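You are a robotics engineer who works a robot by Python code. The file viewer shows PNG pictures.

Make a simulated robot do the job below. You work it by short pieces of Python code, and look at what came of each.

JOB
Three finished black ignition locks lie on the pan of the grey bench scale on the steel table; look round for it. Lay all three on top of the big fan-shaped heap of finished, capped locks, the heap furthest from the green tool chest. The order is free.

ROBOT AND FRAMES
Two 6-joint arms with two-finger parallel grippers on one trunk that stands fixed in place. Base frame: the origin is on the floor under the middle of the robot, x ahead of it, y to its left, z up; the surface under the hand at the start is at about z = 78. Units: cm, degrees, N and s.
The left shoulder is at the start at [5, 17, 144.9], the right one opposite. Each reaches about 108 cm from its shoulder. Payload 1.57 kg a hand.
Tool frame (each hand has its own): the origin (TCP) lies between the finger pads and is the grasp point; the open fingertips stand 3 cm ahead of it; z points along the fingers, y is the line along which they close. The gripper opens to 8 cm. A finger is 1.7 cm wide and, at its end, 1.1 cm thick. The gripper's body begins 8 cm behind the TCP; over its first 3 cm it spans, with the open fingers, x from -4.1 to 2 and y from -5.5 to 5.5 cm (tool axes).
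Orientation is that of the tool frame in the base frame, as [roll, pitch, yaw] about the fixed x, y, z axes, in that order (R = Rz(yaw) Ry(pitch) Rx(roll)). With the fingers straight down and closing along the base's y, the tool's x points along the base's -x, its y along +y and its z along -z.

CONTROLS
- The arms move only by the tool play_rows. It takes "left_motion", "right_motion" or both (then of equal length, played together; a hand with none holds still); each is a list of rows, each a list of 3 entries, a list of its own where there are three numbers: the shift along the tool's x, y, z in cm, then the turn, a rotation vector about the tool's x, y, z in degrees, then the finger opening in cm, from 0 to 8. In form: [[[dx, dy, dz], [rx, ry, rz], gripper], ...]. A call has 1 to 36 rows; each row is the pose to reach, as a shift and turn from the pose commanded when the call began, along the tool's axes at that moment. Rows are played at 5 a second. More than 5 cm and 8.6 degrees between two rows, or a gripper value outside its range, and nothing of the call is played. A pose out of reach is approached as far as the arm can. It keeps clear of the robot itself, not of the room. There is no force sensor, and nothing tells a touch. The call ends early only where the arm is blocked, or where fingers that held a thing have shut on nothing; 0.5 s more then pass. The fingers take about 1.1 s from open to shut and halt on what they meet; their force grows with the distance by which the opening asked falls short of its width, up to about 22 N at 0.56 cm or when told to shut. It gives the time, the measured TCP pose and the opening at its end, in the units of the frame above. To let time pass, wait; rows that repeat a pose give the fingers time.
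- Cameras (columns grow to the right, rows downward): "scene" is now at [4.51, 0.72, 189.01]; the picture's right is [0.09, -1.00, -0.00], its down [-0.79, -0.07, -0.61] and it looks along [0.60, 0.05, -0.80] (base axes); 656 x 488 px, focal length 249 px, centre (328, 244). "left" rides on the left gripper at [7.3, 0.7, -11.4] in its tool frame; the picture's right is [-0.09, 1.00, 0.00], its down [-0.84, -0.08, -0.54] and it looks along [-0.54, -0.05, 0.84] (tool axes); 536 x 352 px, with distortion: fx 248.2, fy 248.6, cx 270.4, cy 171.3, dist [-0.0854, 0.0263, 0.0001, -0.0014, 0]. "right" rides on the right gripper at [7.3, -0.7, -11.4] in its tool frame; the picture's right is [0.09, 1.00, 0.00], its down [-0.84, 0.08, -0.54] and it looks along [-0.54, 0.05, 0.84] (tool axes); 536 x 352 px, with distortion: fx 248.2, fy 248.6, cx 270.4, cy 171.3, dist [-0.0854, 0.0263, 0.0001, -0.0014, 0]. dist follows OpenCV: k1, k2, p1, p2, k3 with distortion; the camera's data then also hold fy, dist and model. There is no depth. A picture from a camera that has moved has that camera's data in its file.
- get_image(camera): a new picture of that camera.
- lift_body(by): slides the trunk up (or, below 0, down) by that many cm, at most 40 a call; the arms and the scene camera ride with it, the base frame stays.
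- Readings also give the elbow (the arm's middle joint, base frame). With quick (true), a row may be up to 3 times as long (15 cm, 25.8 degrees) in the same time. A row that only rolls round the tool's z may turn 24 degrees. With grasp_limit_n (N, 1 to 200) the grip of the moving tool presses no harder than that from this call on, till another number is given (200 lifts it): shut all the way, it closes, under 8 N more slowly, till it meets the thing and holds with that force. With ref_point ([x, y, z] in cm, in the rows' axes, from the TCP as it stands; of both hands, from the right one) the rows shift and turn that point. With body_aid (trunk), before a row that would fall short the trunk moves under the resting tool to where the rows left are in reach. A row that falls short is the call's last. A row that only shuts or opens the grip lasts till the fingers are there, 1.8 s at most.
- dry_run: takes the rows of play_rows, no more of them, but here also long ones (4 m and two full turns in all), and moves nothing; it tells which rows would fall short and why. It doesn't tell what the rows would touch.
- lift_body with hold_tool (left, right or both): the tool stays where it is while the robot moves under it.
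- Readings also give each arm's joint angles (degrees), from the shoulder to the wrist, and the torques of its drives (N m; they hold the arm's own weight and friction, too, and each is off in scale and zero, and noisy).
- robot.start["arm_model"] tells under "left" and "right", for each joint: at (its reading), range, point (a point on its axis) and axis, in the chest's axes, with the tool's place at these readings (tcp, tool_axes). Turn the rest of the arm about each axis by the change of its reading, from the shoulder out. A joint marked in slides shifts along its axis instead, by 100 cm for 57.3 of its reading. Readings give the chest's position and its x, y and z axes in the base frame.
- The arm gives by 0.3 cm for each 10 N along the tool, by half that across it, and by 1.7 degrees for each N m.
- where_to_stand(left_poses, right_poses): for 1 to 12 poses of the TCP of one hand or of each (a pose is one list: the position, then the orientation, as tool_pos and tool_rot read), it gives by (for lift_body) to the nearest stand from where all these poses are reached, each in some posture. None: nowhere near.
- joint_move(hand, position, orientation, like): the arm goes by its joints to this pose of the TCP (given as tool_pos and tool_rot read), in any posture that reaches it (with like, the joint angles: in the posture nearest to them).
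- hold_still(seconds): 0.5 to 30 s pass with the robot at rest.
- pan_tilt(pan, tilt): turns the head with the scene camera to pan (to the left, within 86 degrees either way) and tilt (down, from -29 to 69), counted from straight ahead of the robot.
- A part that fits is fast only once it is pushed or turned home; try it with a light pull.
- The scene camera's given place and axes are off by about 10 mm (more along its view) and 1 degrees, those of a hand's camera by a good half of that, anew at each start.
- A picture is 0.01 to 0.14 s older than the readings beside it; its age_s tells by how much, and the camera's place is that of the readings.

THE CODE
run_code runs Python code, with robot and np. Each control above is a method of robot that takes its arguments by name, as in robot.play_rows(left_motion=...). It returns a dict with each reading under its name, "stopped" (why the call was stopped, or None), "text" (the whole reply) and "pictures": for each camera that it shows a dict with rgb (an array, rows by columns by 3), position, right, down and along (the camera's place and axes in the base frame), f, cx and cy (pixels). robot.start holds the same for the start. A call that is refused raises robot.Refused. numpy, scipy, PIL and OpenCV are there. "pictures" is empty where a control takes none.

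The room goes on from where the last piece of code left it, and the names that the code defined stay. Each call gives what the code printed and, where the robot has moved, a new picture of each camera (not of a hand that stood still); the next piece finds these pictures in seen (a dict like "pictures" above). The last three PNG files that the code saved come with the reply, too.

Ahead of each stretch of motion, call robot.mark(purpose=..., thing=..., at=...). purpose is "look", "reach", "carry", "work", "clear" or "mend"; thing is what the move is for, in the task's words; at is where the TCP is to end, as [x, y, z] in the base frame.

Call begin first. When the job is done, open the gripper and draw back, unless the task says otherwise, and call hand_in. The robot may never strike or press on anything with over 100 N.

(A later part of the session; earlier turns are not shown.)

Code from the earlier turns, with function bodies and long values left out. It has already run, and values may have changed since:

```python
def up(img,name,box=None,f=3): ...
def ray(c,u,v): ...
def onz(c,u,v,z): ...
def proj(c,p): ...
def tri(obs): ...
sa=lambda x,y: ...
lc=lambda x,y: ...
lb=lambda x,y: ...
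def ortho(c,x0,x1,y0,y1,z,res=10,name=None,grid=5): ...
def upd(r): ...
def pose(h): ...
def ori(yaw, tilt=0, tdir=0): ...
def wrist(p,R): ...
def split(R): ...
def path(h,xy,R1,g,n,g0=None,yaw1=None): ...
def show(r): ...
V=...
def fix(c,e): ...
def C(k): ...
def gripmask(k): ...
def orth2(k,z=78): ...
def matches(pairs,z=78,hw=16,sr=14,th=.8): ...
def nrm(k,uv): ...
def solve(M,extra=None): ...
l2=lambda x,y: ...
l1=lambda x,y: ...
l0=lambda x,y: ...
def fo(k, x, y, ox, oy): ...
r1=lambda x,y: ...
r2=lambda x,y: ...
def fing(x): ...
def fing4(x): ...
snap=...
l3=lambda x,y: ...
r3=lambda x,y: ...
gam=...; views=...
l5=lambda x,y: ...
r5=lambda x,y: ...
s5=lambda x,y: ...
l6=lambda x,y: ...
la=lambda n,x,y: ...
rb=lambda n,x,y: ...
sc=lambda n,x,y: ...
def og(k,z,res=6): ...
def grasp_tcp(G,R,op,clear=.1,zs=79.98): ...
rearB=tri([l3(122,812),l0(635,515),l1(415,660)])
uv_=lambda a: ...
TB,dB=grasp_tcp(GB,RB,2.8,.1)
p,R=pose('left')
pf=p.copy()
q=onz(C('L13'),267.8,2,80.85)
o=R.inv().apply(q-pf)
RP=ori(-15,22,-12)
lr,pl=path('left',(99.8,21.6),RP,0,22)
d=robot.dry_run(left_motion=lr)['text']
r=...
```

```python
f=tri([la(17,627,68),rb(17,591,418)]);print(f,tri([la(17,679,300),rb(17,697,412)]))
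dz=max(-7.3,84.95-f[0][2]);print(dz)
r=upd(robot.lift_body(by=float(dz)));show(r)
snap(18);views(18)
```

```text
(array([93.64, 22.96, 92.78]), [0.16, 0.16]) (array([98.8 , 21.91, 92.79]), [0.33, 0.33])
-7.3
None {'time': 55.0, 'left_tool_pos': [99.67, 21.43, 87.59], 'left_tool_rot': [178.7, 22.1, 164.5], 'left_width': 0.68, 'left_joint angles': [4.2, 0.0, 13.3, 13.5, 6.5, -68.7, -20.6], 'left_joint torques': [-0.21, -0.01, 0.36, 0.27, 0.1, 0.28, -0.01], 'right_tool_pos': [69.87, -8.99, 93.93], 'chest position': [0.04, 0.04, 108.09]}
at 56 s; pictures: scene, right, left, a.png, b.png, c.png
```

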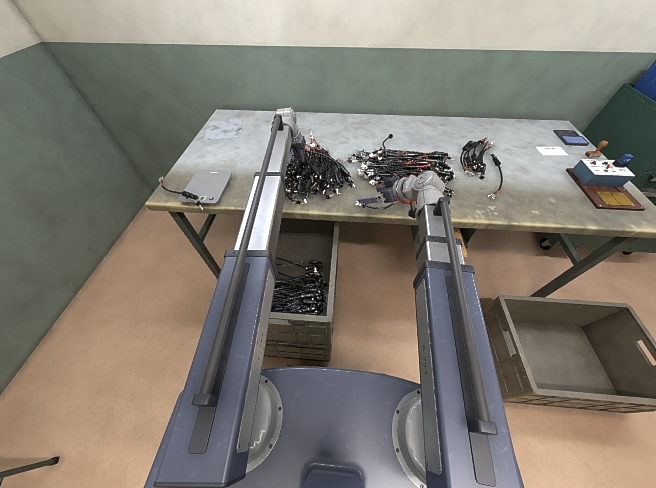

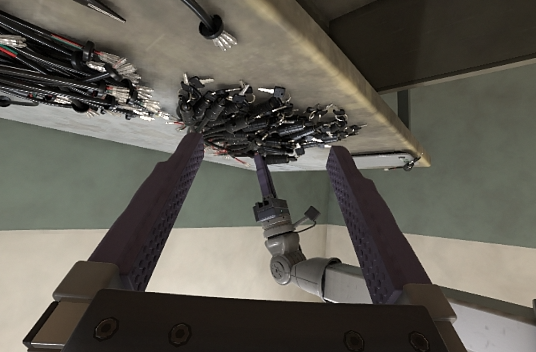

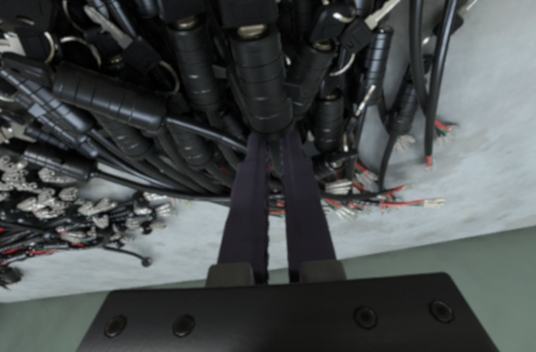

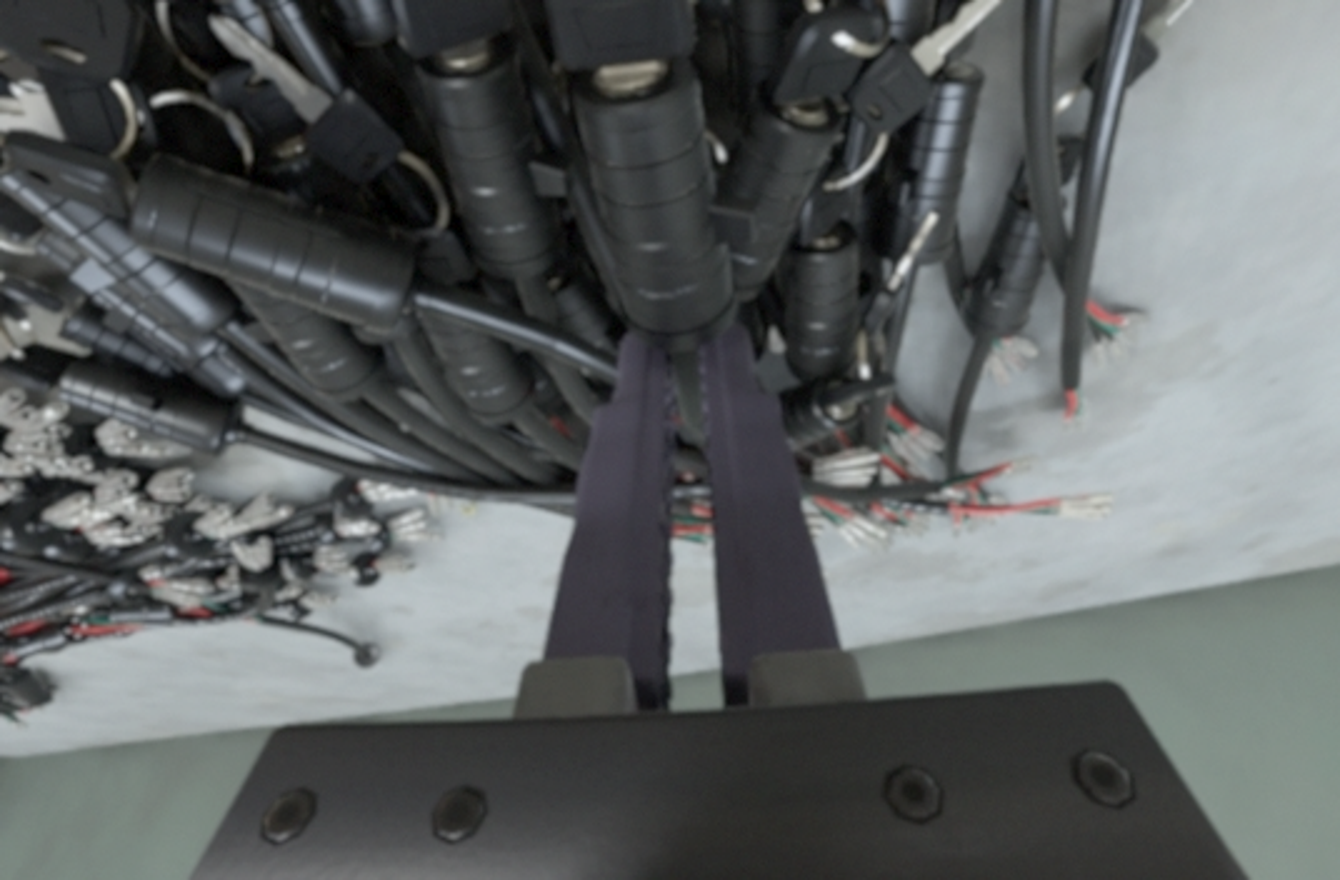

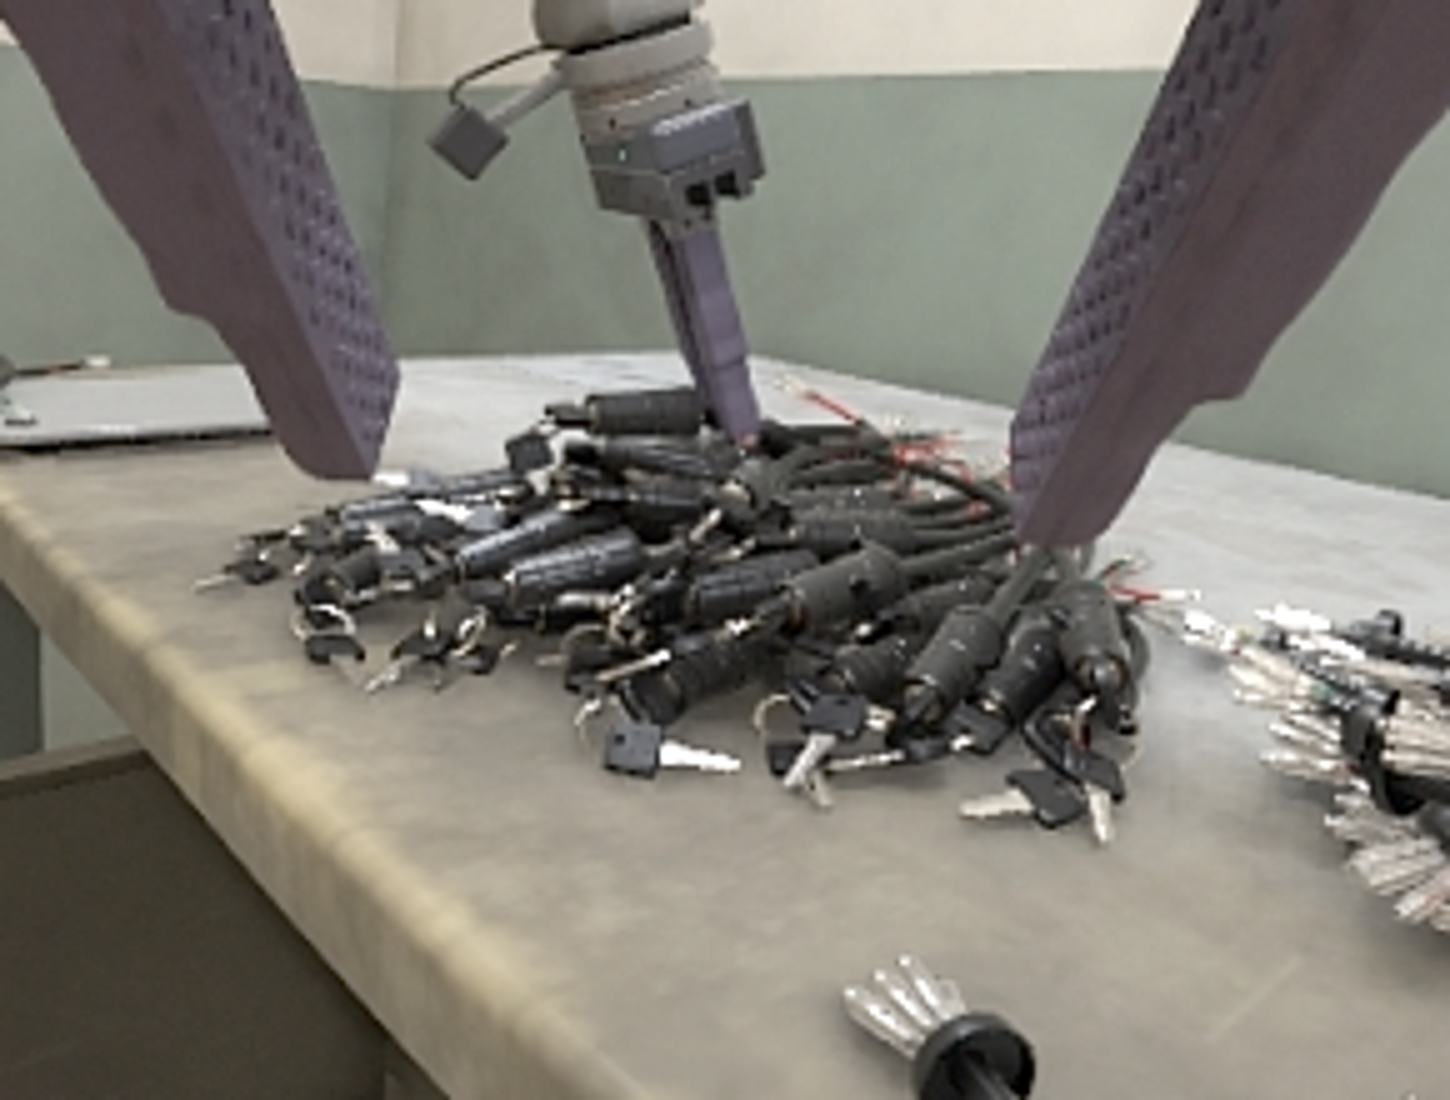

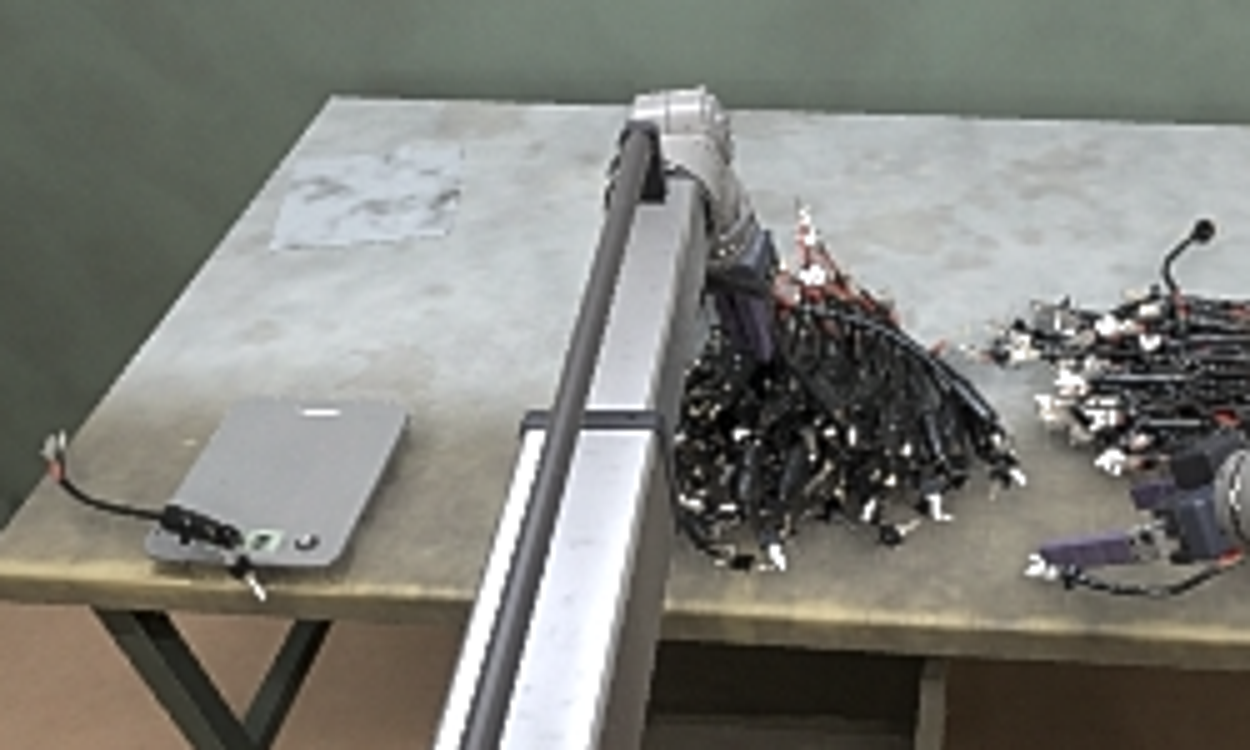

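```python
robot.mark(purpose='clear',thing='second ignition lock on the heap',at=[99.7,21.5,93.6])
r=upd(robot.play_rows(left_motion=[[[0,0,0],[0,0,0],1.9]]));show(r)
r=upd(robot.lift_body(by=6));show(r)
snap(19);views(19)
```

```text
None {'time': 56.5, 'left_tool_pos': [99.65, 21.41, 87.56], 'left_tool_rot': [178.7, 22.0, 164.5], 'left_width': 1.87, 'left_joint angles': [4.2, 0.0, 13.3, 13.5, 6.5, -68.8, -20.6], 'left_joint torques': [-0.01, -0.02, 0.17, 0.22, 0.09, 0.27, -0.02], 'right_tool_pos': [69.88, -9.0, 93.91], 'chest position': [0.04, 0.04, 108.08]}
None {'time': 57.9, 'left_tool_pos': [99.58, 21.6, 93.56], 'left_tool_rot': [178.8, 22.1, 164.4], 'left_width': 1.87, 'left_joint angles': [4.2, 0.0, 13.3, 13.5, 6.5, -68.8, -20.6], 'left_joint torques': [-0.15, -0.02, -0.39, -0.25, 0.11, 0.38, 0.0], 'right_tool_pos': [70.09, -8.97, 99.81], 'chest position': [0.22, -0.02, 114.07]}
at 58 s; pictures: scene, right, left, a.png, b.png, c.png
```

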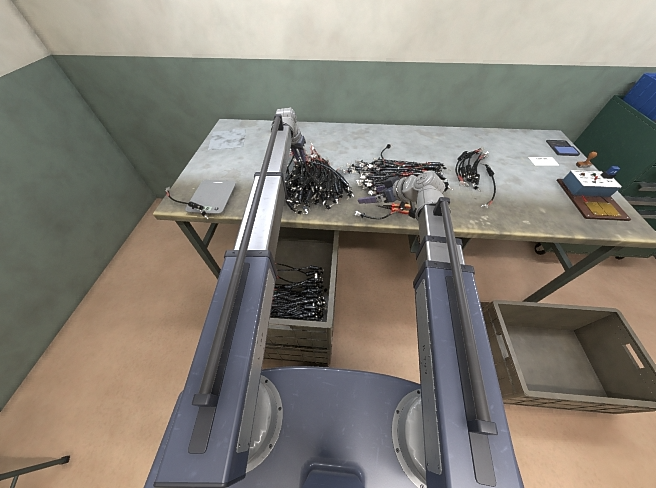

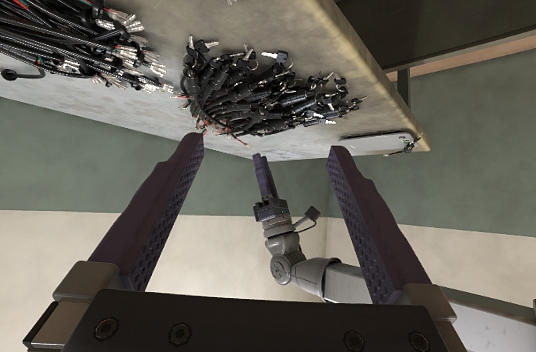

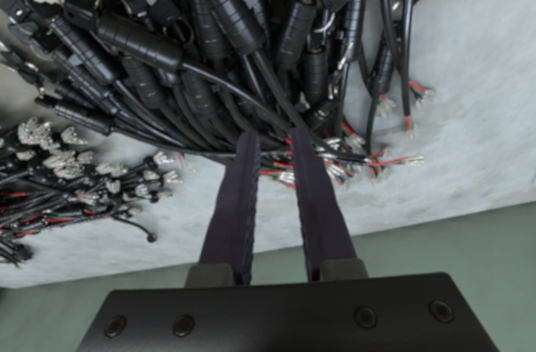

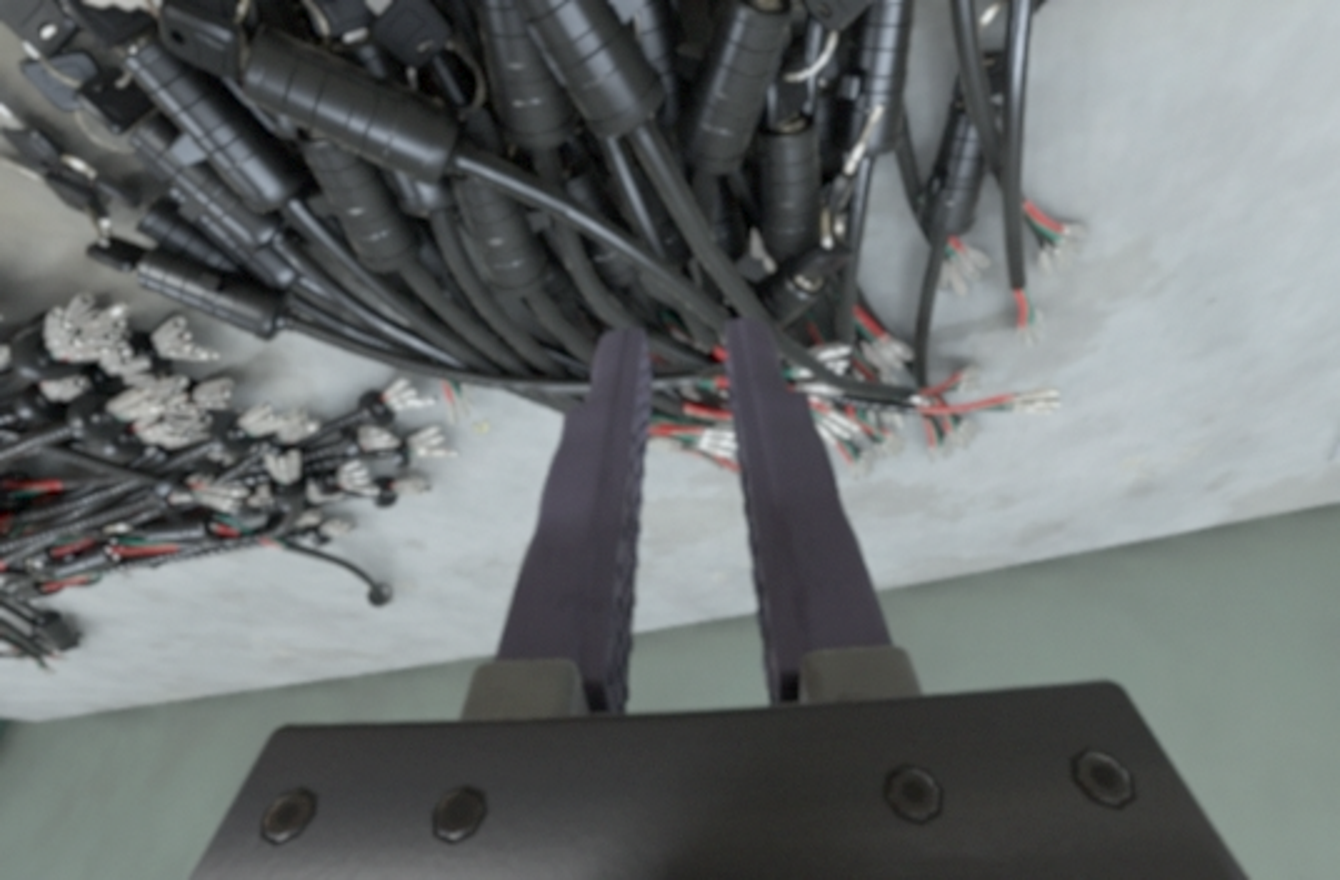

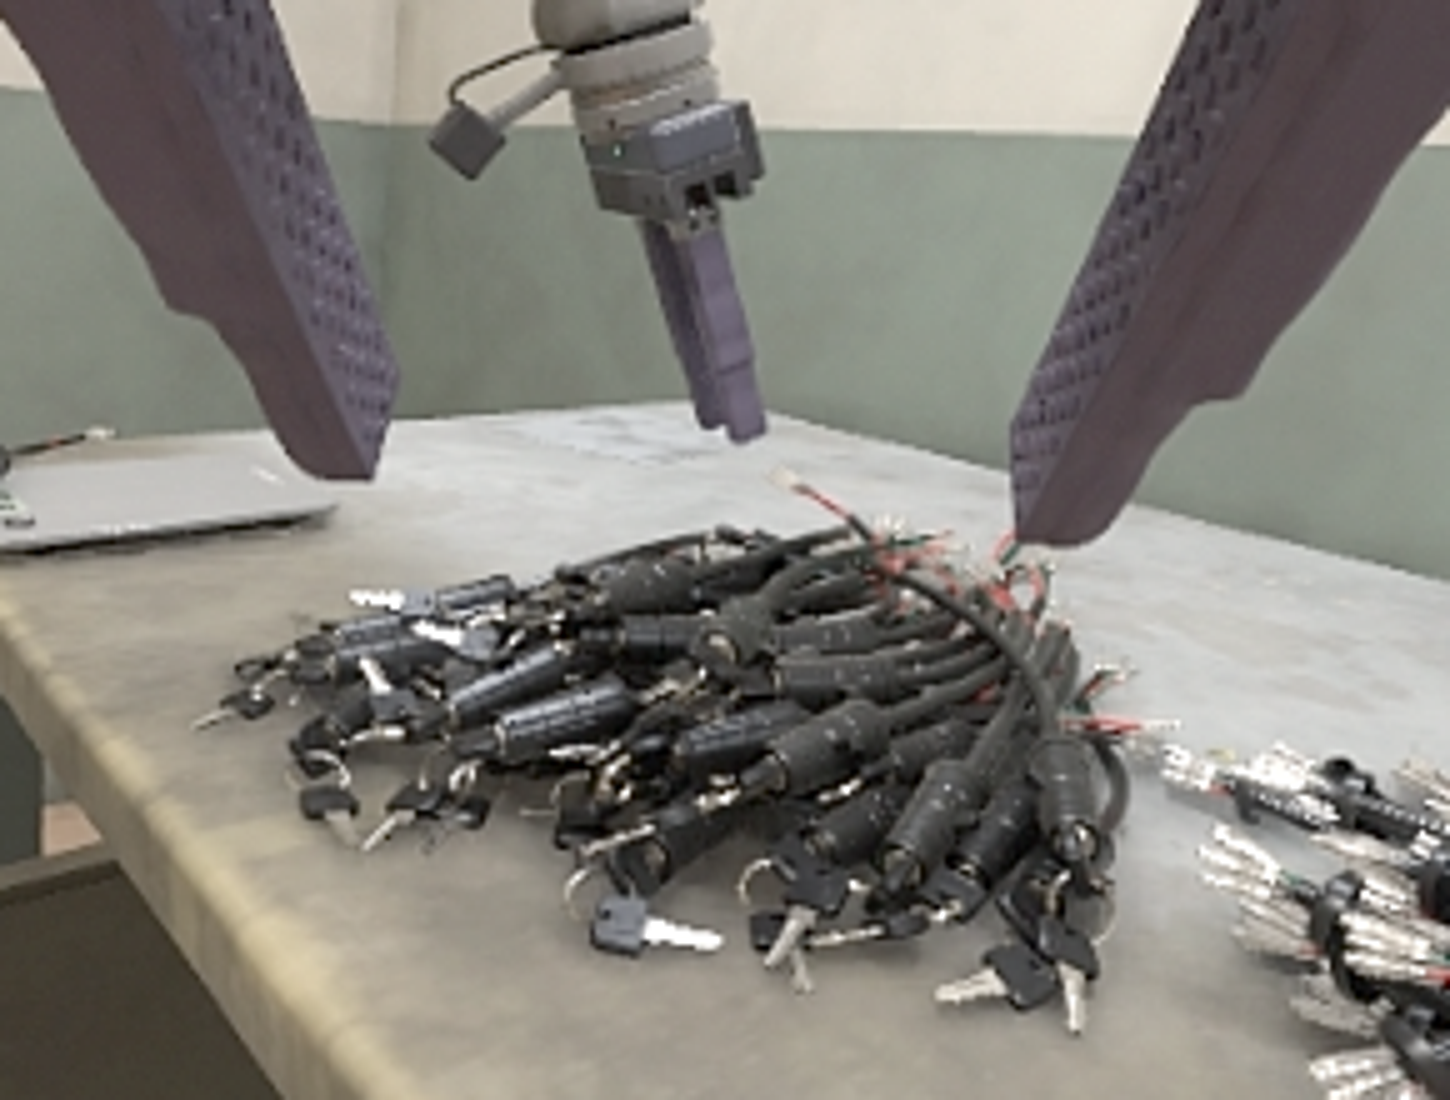

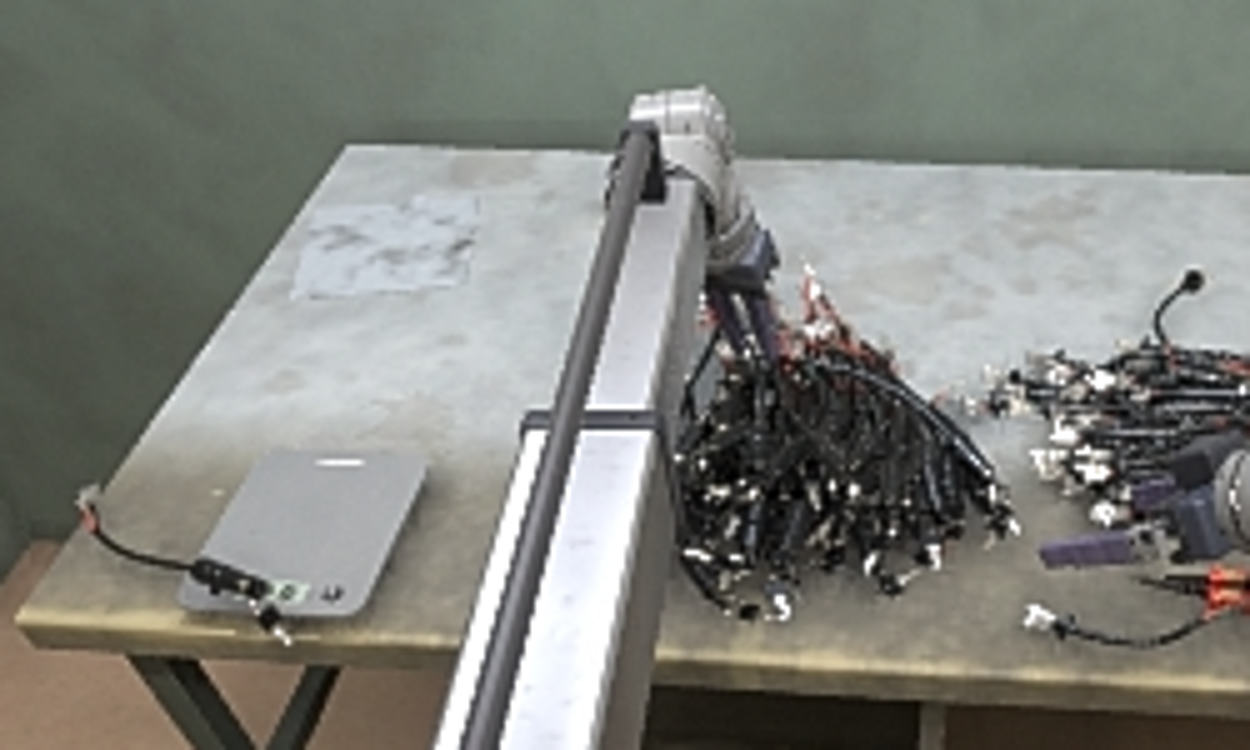

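```python
print('B on heap',tri([la(19,630,112),rb(19,685,580)]))
rearC=tri([l2(326,1197),l1(533,961),sc(19,197,571),sc(18,166,517)]);print(rearC)
print([onz(*l2(*u),81.2).round(2) for u in((310,1203),(260,1217),(200,1232))],[onz(C('L14'),*u,81.2).round(2) for u in((492,35),(490,60),(484,92))])
GC=rearC[0]+2.0*uv_(76); GC[2]=81.15
RC=ori(76,24,76)
TC,dC=grasp_tcp(GC,RC,2.8,.05);print(GC,TC)
lr,pl=path('left',TC,RC,2.8,18)
d=robot.dry_run(left_motion=lr)['text'];print(d)
if 'every row' in d:
    robot.mark(purpose='reach',thing='third ignition lock on the scale',at=TC.round(1).tolist())
    r=upd(robot.play_rows(left_motion=lr));show(r)
    snap(20)
    up(gam(V['L20']['rgb']),'a.png',(180,0,360,200),6)
```

```text
B on heap (array([97.97, 20.97, 84.12]), [0.23, 0.23])
(array([79.84, 68.77, 80.56]), [0.05, 0.4, 0.26, 0.22])
[array([80.15, 68.74, 81.2 ]), array([80.55, 69.94, 81.2 ]), array([81.07, 71.38, 81.2 ])] [array([80.04, 69.24, 81.2 ]), array([80.55, 70.53, 81.2 ]), array([81.49, 72.51, 81.2 ])]
axis 2.15 ahead of TCP
[80.32384379 70.71059145 81.15      ] [80.11204577 69.86111598 83.11636252]
left end [80.11 69.86 93.84] wrist radius 85.21
every row is in reach
None {'time': 62.1, 'left_tool_pos': [80.16, 69.82, 93.94], 'left_tool_rot': [-179.8, 24.4, -103.8], 'left_width': 2.79, 'left_joint angles': [31.1, 0.0, 12.8, 13.0, -17.7, -72.9, 47.7], 'left_joint torques': [0.16, -0.02, -0.34, 0.2, -0.24, 0.19, -0.04], 'right_tool_pos': [70.06, -8.99, 99.8], 'chest position': [0.18, -0.04, 114.07]}
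at 62 s; pictures: scene, left, a.png
```

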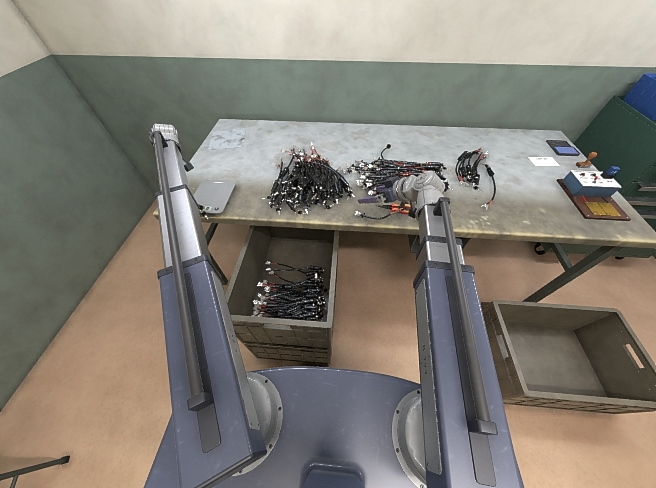

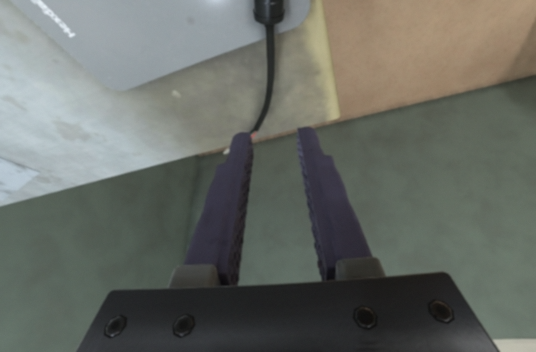

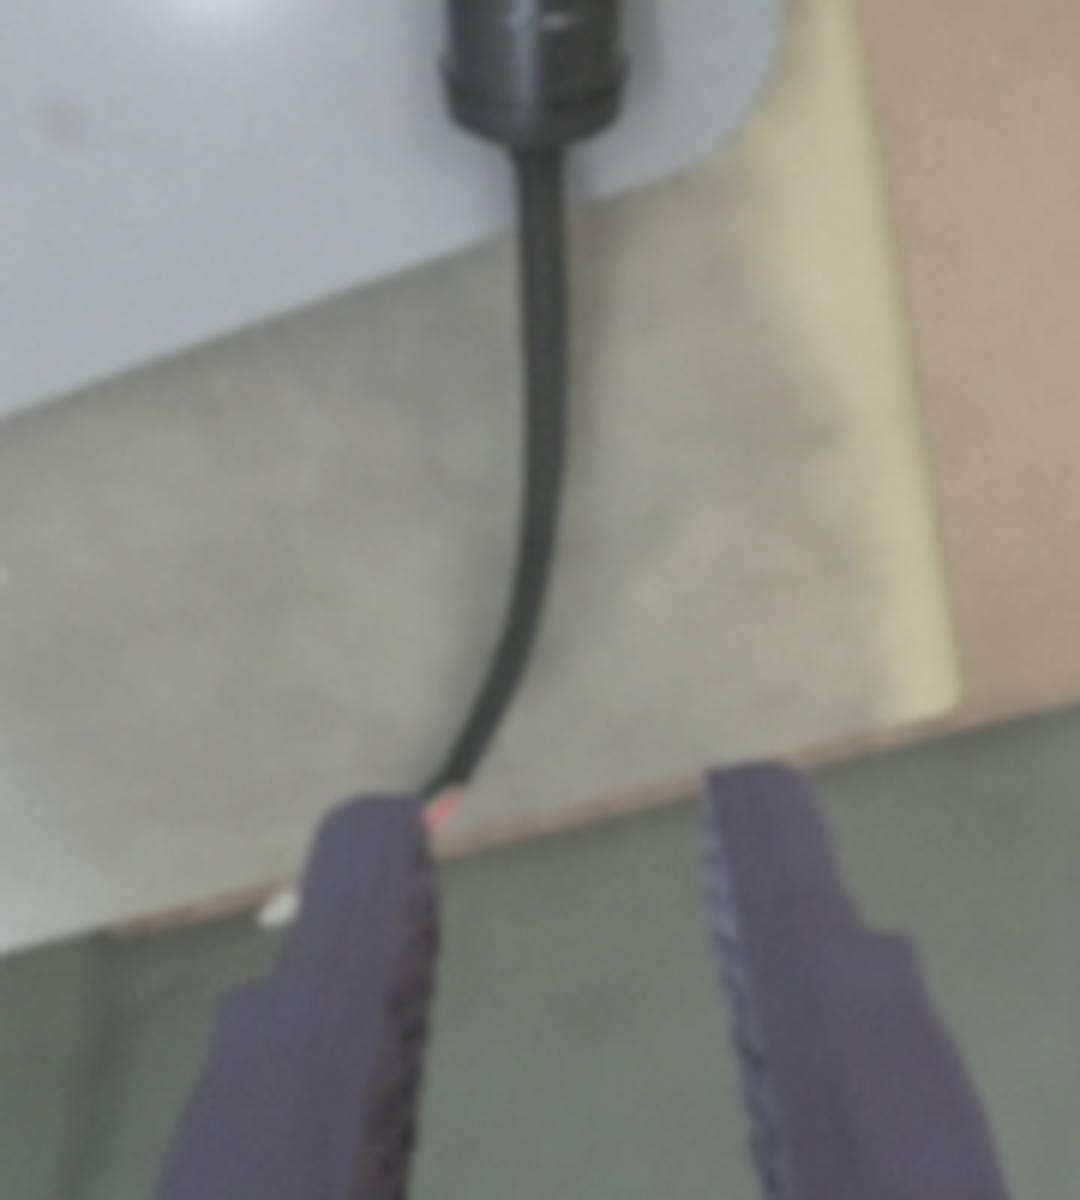

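```python
l20=lambda x,y:(C('L20'),180+x/6-.5,y/6-.5)
p,R=pose('left'); pf=p.copy(); pf[2]=TC[2]
rc=tri([l2(326,1197),l20(536,100)]);print('rear',rc,R.inv().apply(rc[0]-pf).round(2))
print('pan edge',onz(*l20(500,232),80),onz(*l20(300,300),80))
for z in(80.4,80.7,81,81.3):
    out=[]
    for pts in([l20(540,170),l20(545,280),l20(546,400)],[l2(310,1203),l2(260,1217),l2(200,1232)],[(C('L14'),492,35),(C('L14'),490,60),(C('L14'),484,92)],[(C('L13'),408.5,2),(C('L13'),407.5,20)]):
        q=np.array([onz(*a,z) for a in pts]); out.append(round(float(np.interp(70.6,q[:,1],q[:,0])),2))
    print(z,out,R.inv().apply(np.array([out[0],70.6,z])-pf).round(2))
up(gam(V['L14']['rgb']),'a.png',(396,0,536,190),6)
```

```text
rear (array([79.58, 68.91, 79.96]), [0.15, 0.15]) [2.23 0.35 2.45]
pan edge [80.64841806 70.32042238 80.        ] [83.85080419 70.26494125 80.        ]
80.4 [80.08, 80.32, 80.19, 83.19] [0.45 0.27 2.78]
80.7 [80.09, 80.5, 80.34, 83.15] [0.32 0.26 2.51]
81 [80.09, 80.67, 80.48, 83.11] [0.2  0.26 2.23]
81.3 [80.1, 80.85, 80.64, 83.07] [0.07 0.25 1.96]
at 62 s; pictures: a.png
```

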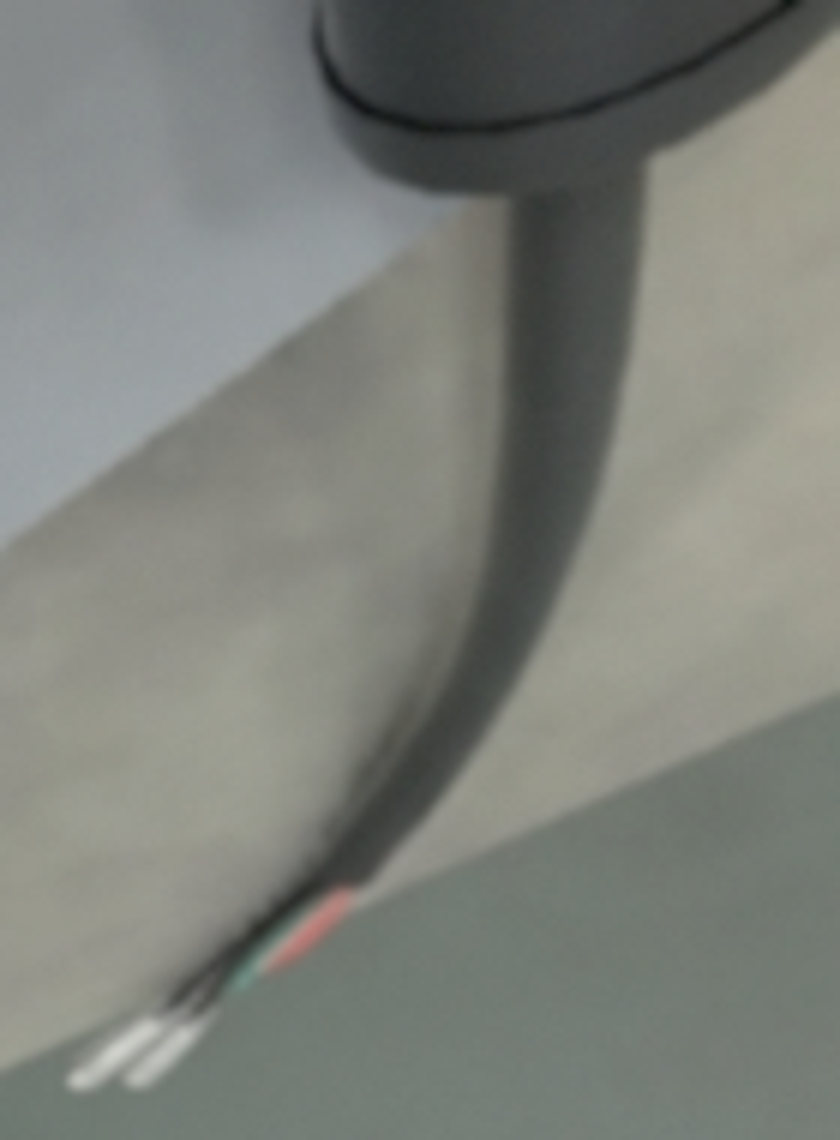

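```python
print('rim width at 81.15',np.linalg.norm(onz(*l20(442,66),81.15)-onz(*l20(630,58),81.15)),onz(*l20(536,100),81.15))
r=upd(robot.lift_body(by=float(83.05-p[2])));show(r)
snap(21)
up(gam(V['L21']['rgb']),'a.png',(190,10,370,220),6)
up(gam(V['R21']['rgb'][::-1,::-1]),'b.png',(90,140,180,190),14)
```

```text
rim width at 81.15 2.378292657811195 [79.38689233 68.21628758 81.15      ]
None {'time': 63.9, 'left_tool_pos': [79.99, 69.99, 83.01], 'left_tool_rot': [-179.9, 24.4, -103.9], 'left_width': 2.79, 'left_joint angles': [31.1, 0.0, 12.8, 13.0, -17.7, -72.9, 47.6], 'left_joint torques': [0.01, -0.06, 0.23, -0.14, -0.21, 0.2, -0.01], 'right_tool_pos': [69.94, -8.97, 89.08], 'chest position': [0.07, 0.08, 103.12]}
at 64 s; pictures: scene, right, left, a.png, b.png
```

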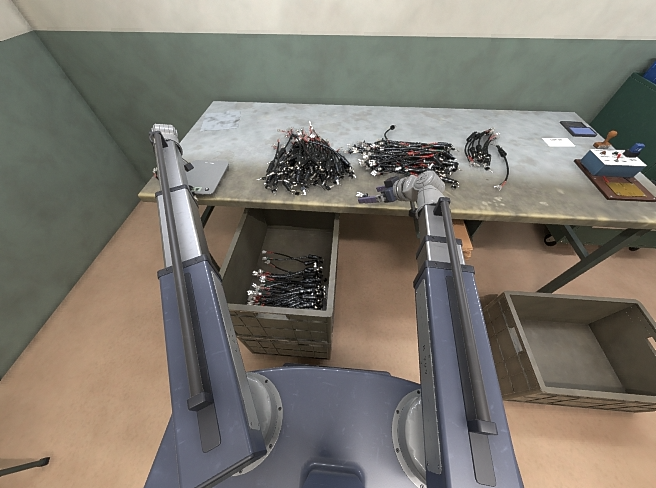

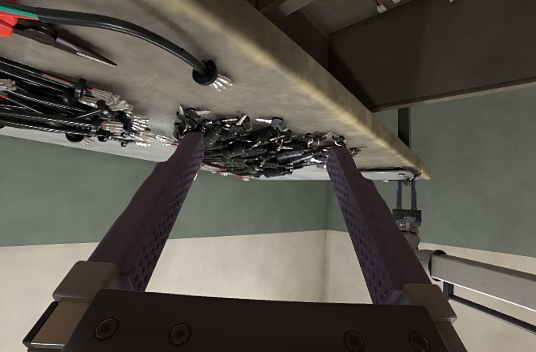

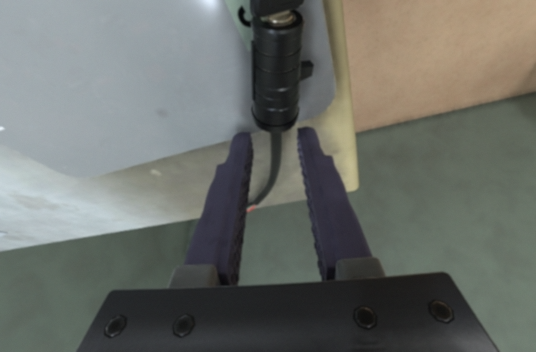

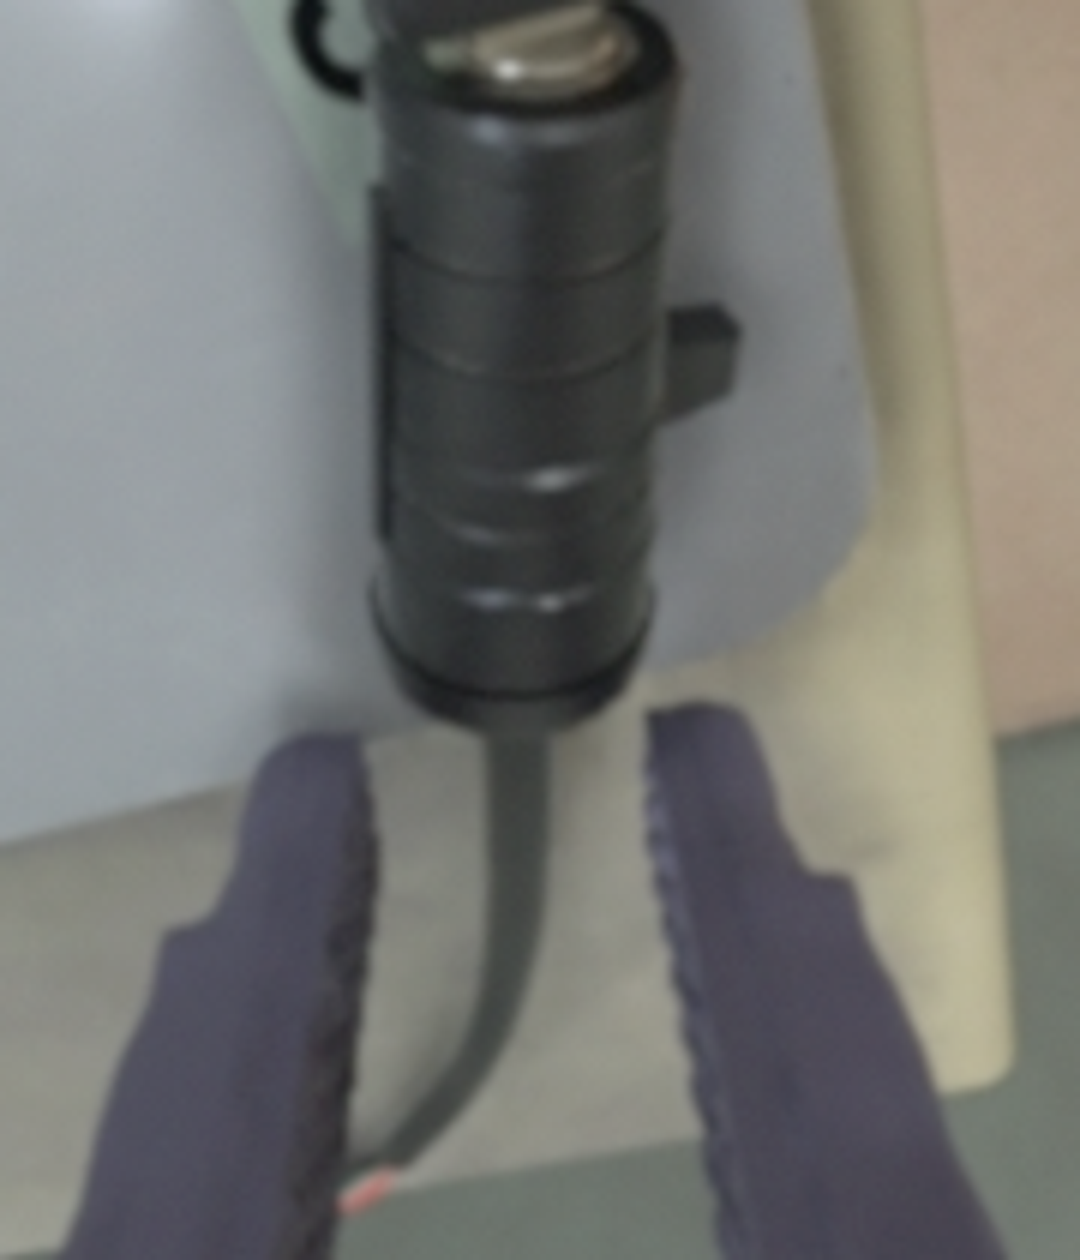

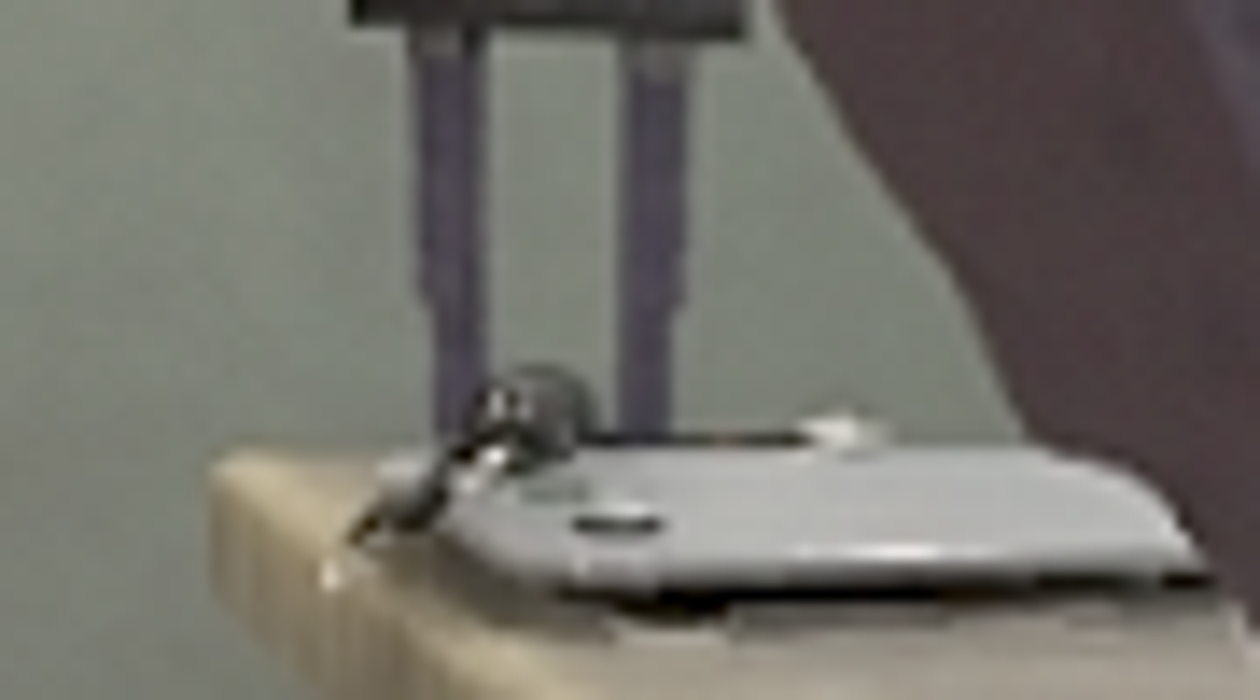

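```python
l21=lambda x,y:(C('L21'),190+x/6-.5,10+y/6-.5)
l14=lambda x,y:(C('L14'),396+x/6-.5,y/6-.5)
p,R=pose('left')
cur=np.array([l14(*u)[1:] for u in((578,190),(572,300),(559,420),(532,560),(480,700),(410,810),(350,880))])
for u in((518,750),(519,800),(518,860),(515,940),(500,1020),(395,1168)):
    best=[]
    for z in np.arange(78,82,.05):
        q=onz(*l21(*u),z); w=proj(C('L14'),q)[0]; best.append((abs(np.interp(w[1],cur[:,1],cur[:,0])-w[0]),z))
    z=min(best)[1]; q=onz(*l21(*u),z); print(u,q.round(2),R.inv().apply(q-p).round(2))
print('red',tri([l14(345,890),l21(390,1172),l20(450,790)]))
print('rear',tri([l20(536,62),l21(513,598)]), np.linalg.norm(onz(*l21(369,598),81.15)-onz(*l21(657,598),81.15)))
```

```text
(518, 750) [80.05 70.55 80.1 ] [0.7  0.08 2.88]
(519, 800) [80.35 71.51 79.95] [-0.16  0.03  3.43]
(518, 860) [80.77 72.82 79.75] [-1.32 -0.07  4.18]
(515, 940) [81.57 75.23 79.2 ] [-3.4  -0.27  5.73]
(500, 1020) [82.76 78.21 78.55] [-6.03 -0.7   7.64]
(395, 1168) [86.73 83.68 78.  ] [-11.51  -3.24  10.73]
red (array([86.63, 83.12, 78.3 ]), [0.04, 0.04, 0.01])
rear (array([79.28, 67.97, 80.68]), [0.0, 0.0]) 2.388071500804876
at 64 s; pictures: none, as the robot has not moved
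```

```python
tip=p+R.apply([0,0,3])+.55*uv_(76)
Rn=ori(76,19.6,74)
lr,pl=path('left',tip-Rn.apply([0,0,3]),Rn,1.8,3)
print(tip,pl+Rn.apply([0,0,3]))
lr.append([lr[-1][0],lr[-1][1],0])
d=robot.dry_run(left_motion=lr)['text'];print(d)
if 'every row' in d:
    r=upd(robot.play_rows(left_motion=lr,grasp_limit_n=13));show(r)
    snap(22)
    up(gam(V['L22']['rgb']),'c.png',(190,10,370,220),5)
    if .55<r['left_width']<1.0 and not r['stopped']:
        robot.mark(purpose='carry',thing='third ignition lock to the fan-shaped heap',at=[102,15,88])
        r=upd(robot.lift_body(by=16));show(r)
        snap(23)
        up(gam(V['L23']['rgb']),'a.png',(190,10,370,220),5)
        up(gam(V['R23']['rgb'][::-1,::-1]),'b.png',(70,130,220,240),8)
```

```text
left end [80.15 70.76 82.32] wrist radius 86.67
[80.42585705 71.72542482 80.27795318] [80.42585705 71.72542482 79.4935737 ]
every row is in reach
None {'time': 65.5, 'left_tool_pos': [80.49, 70.39, 82.54], 'left_tool_rot': [-178.4, 19.7, -103.7], 'left_width': 0.71, 'left_joint angles': [32.4, 0.0, 13.3, 13.4, -12.8, -74.8, 45.4], 'left_joint torques': [4.1, 0.0, -6.24, -5.82, -0.81, -2.33, -0.06], 'right_tool_pos': [69.99, -8.97, 89.13], 'chest position': [0.05, 0.0, 103.2]}
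None {'time': 68.4, 'left_tool_pos': [80.21, 70.65, 98.27], 'left_tool_rot': [-179.4, 19.3, -103.8], 'left_width': 0.74, 'left_joint angles': [32.4, 0.0, 13.3, 13.5, -13.2, -75.7, 45.3], 'left_joint torques': [-0.43, 0.0, 0.23, 0.19, -0.3, 0.31, 0.04], 'right_tool_pos': [69.97, -8.96, 105.04], 'chest position': [0.08, 0.04, 119.14]}
at 68 s; pictures: scene, right, left, c.png, a.png, b.png
```

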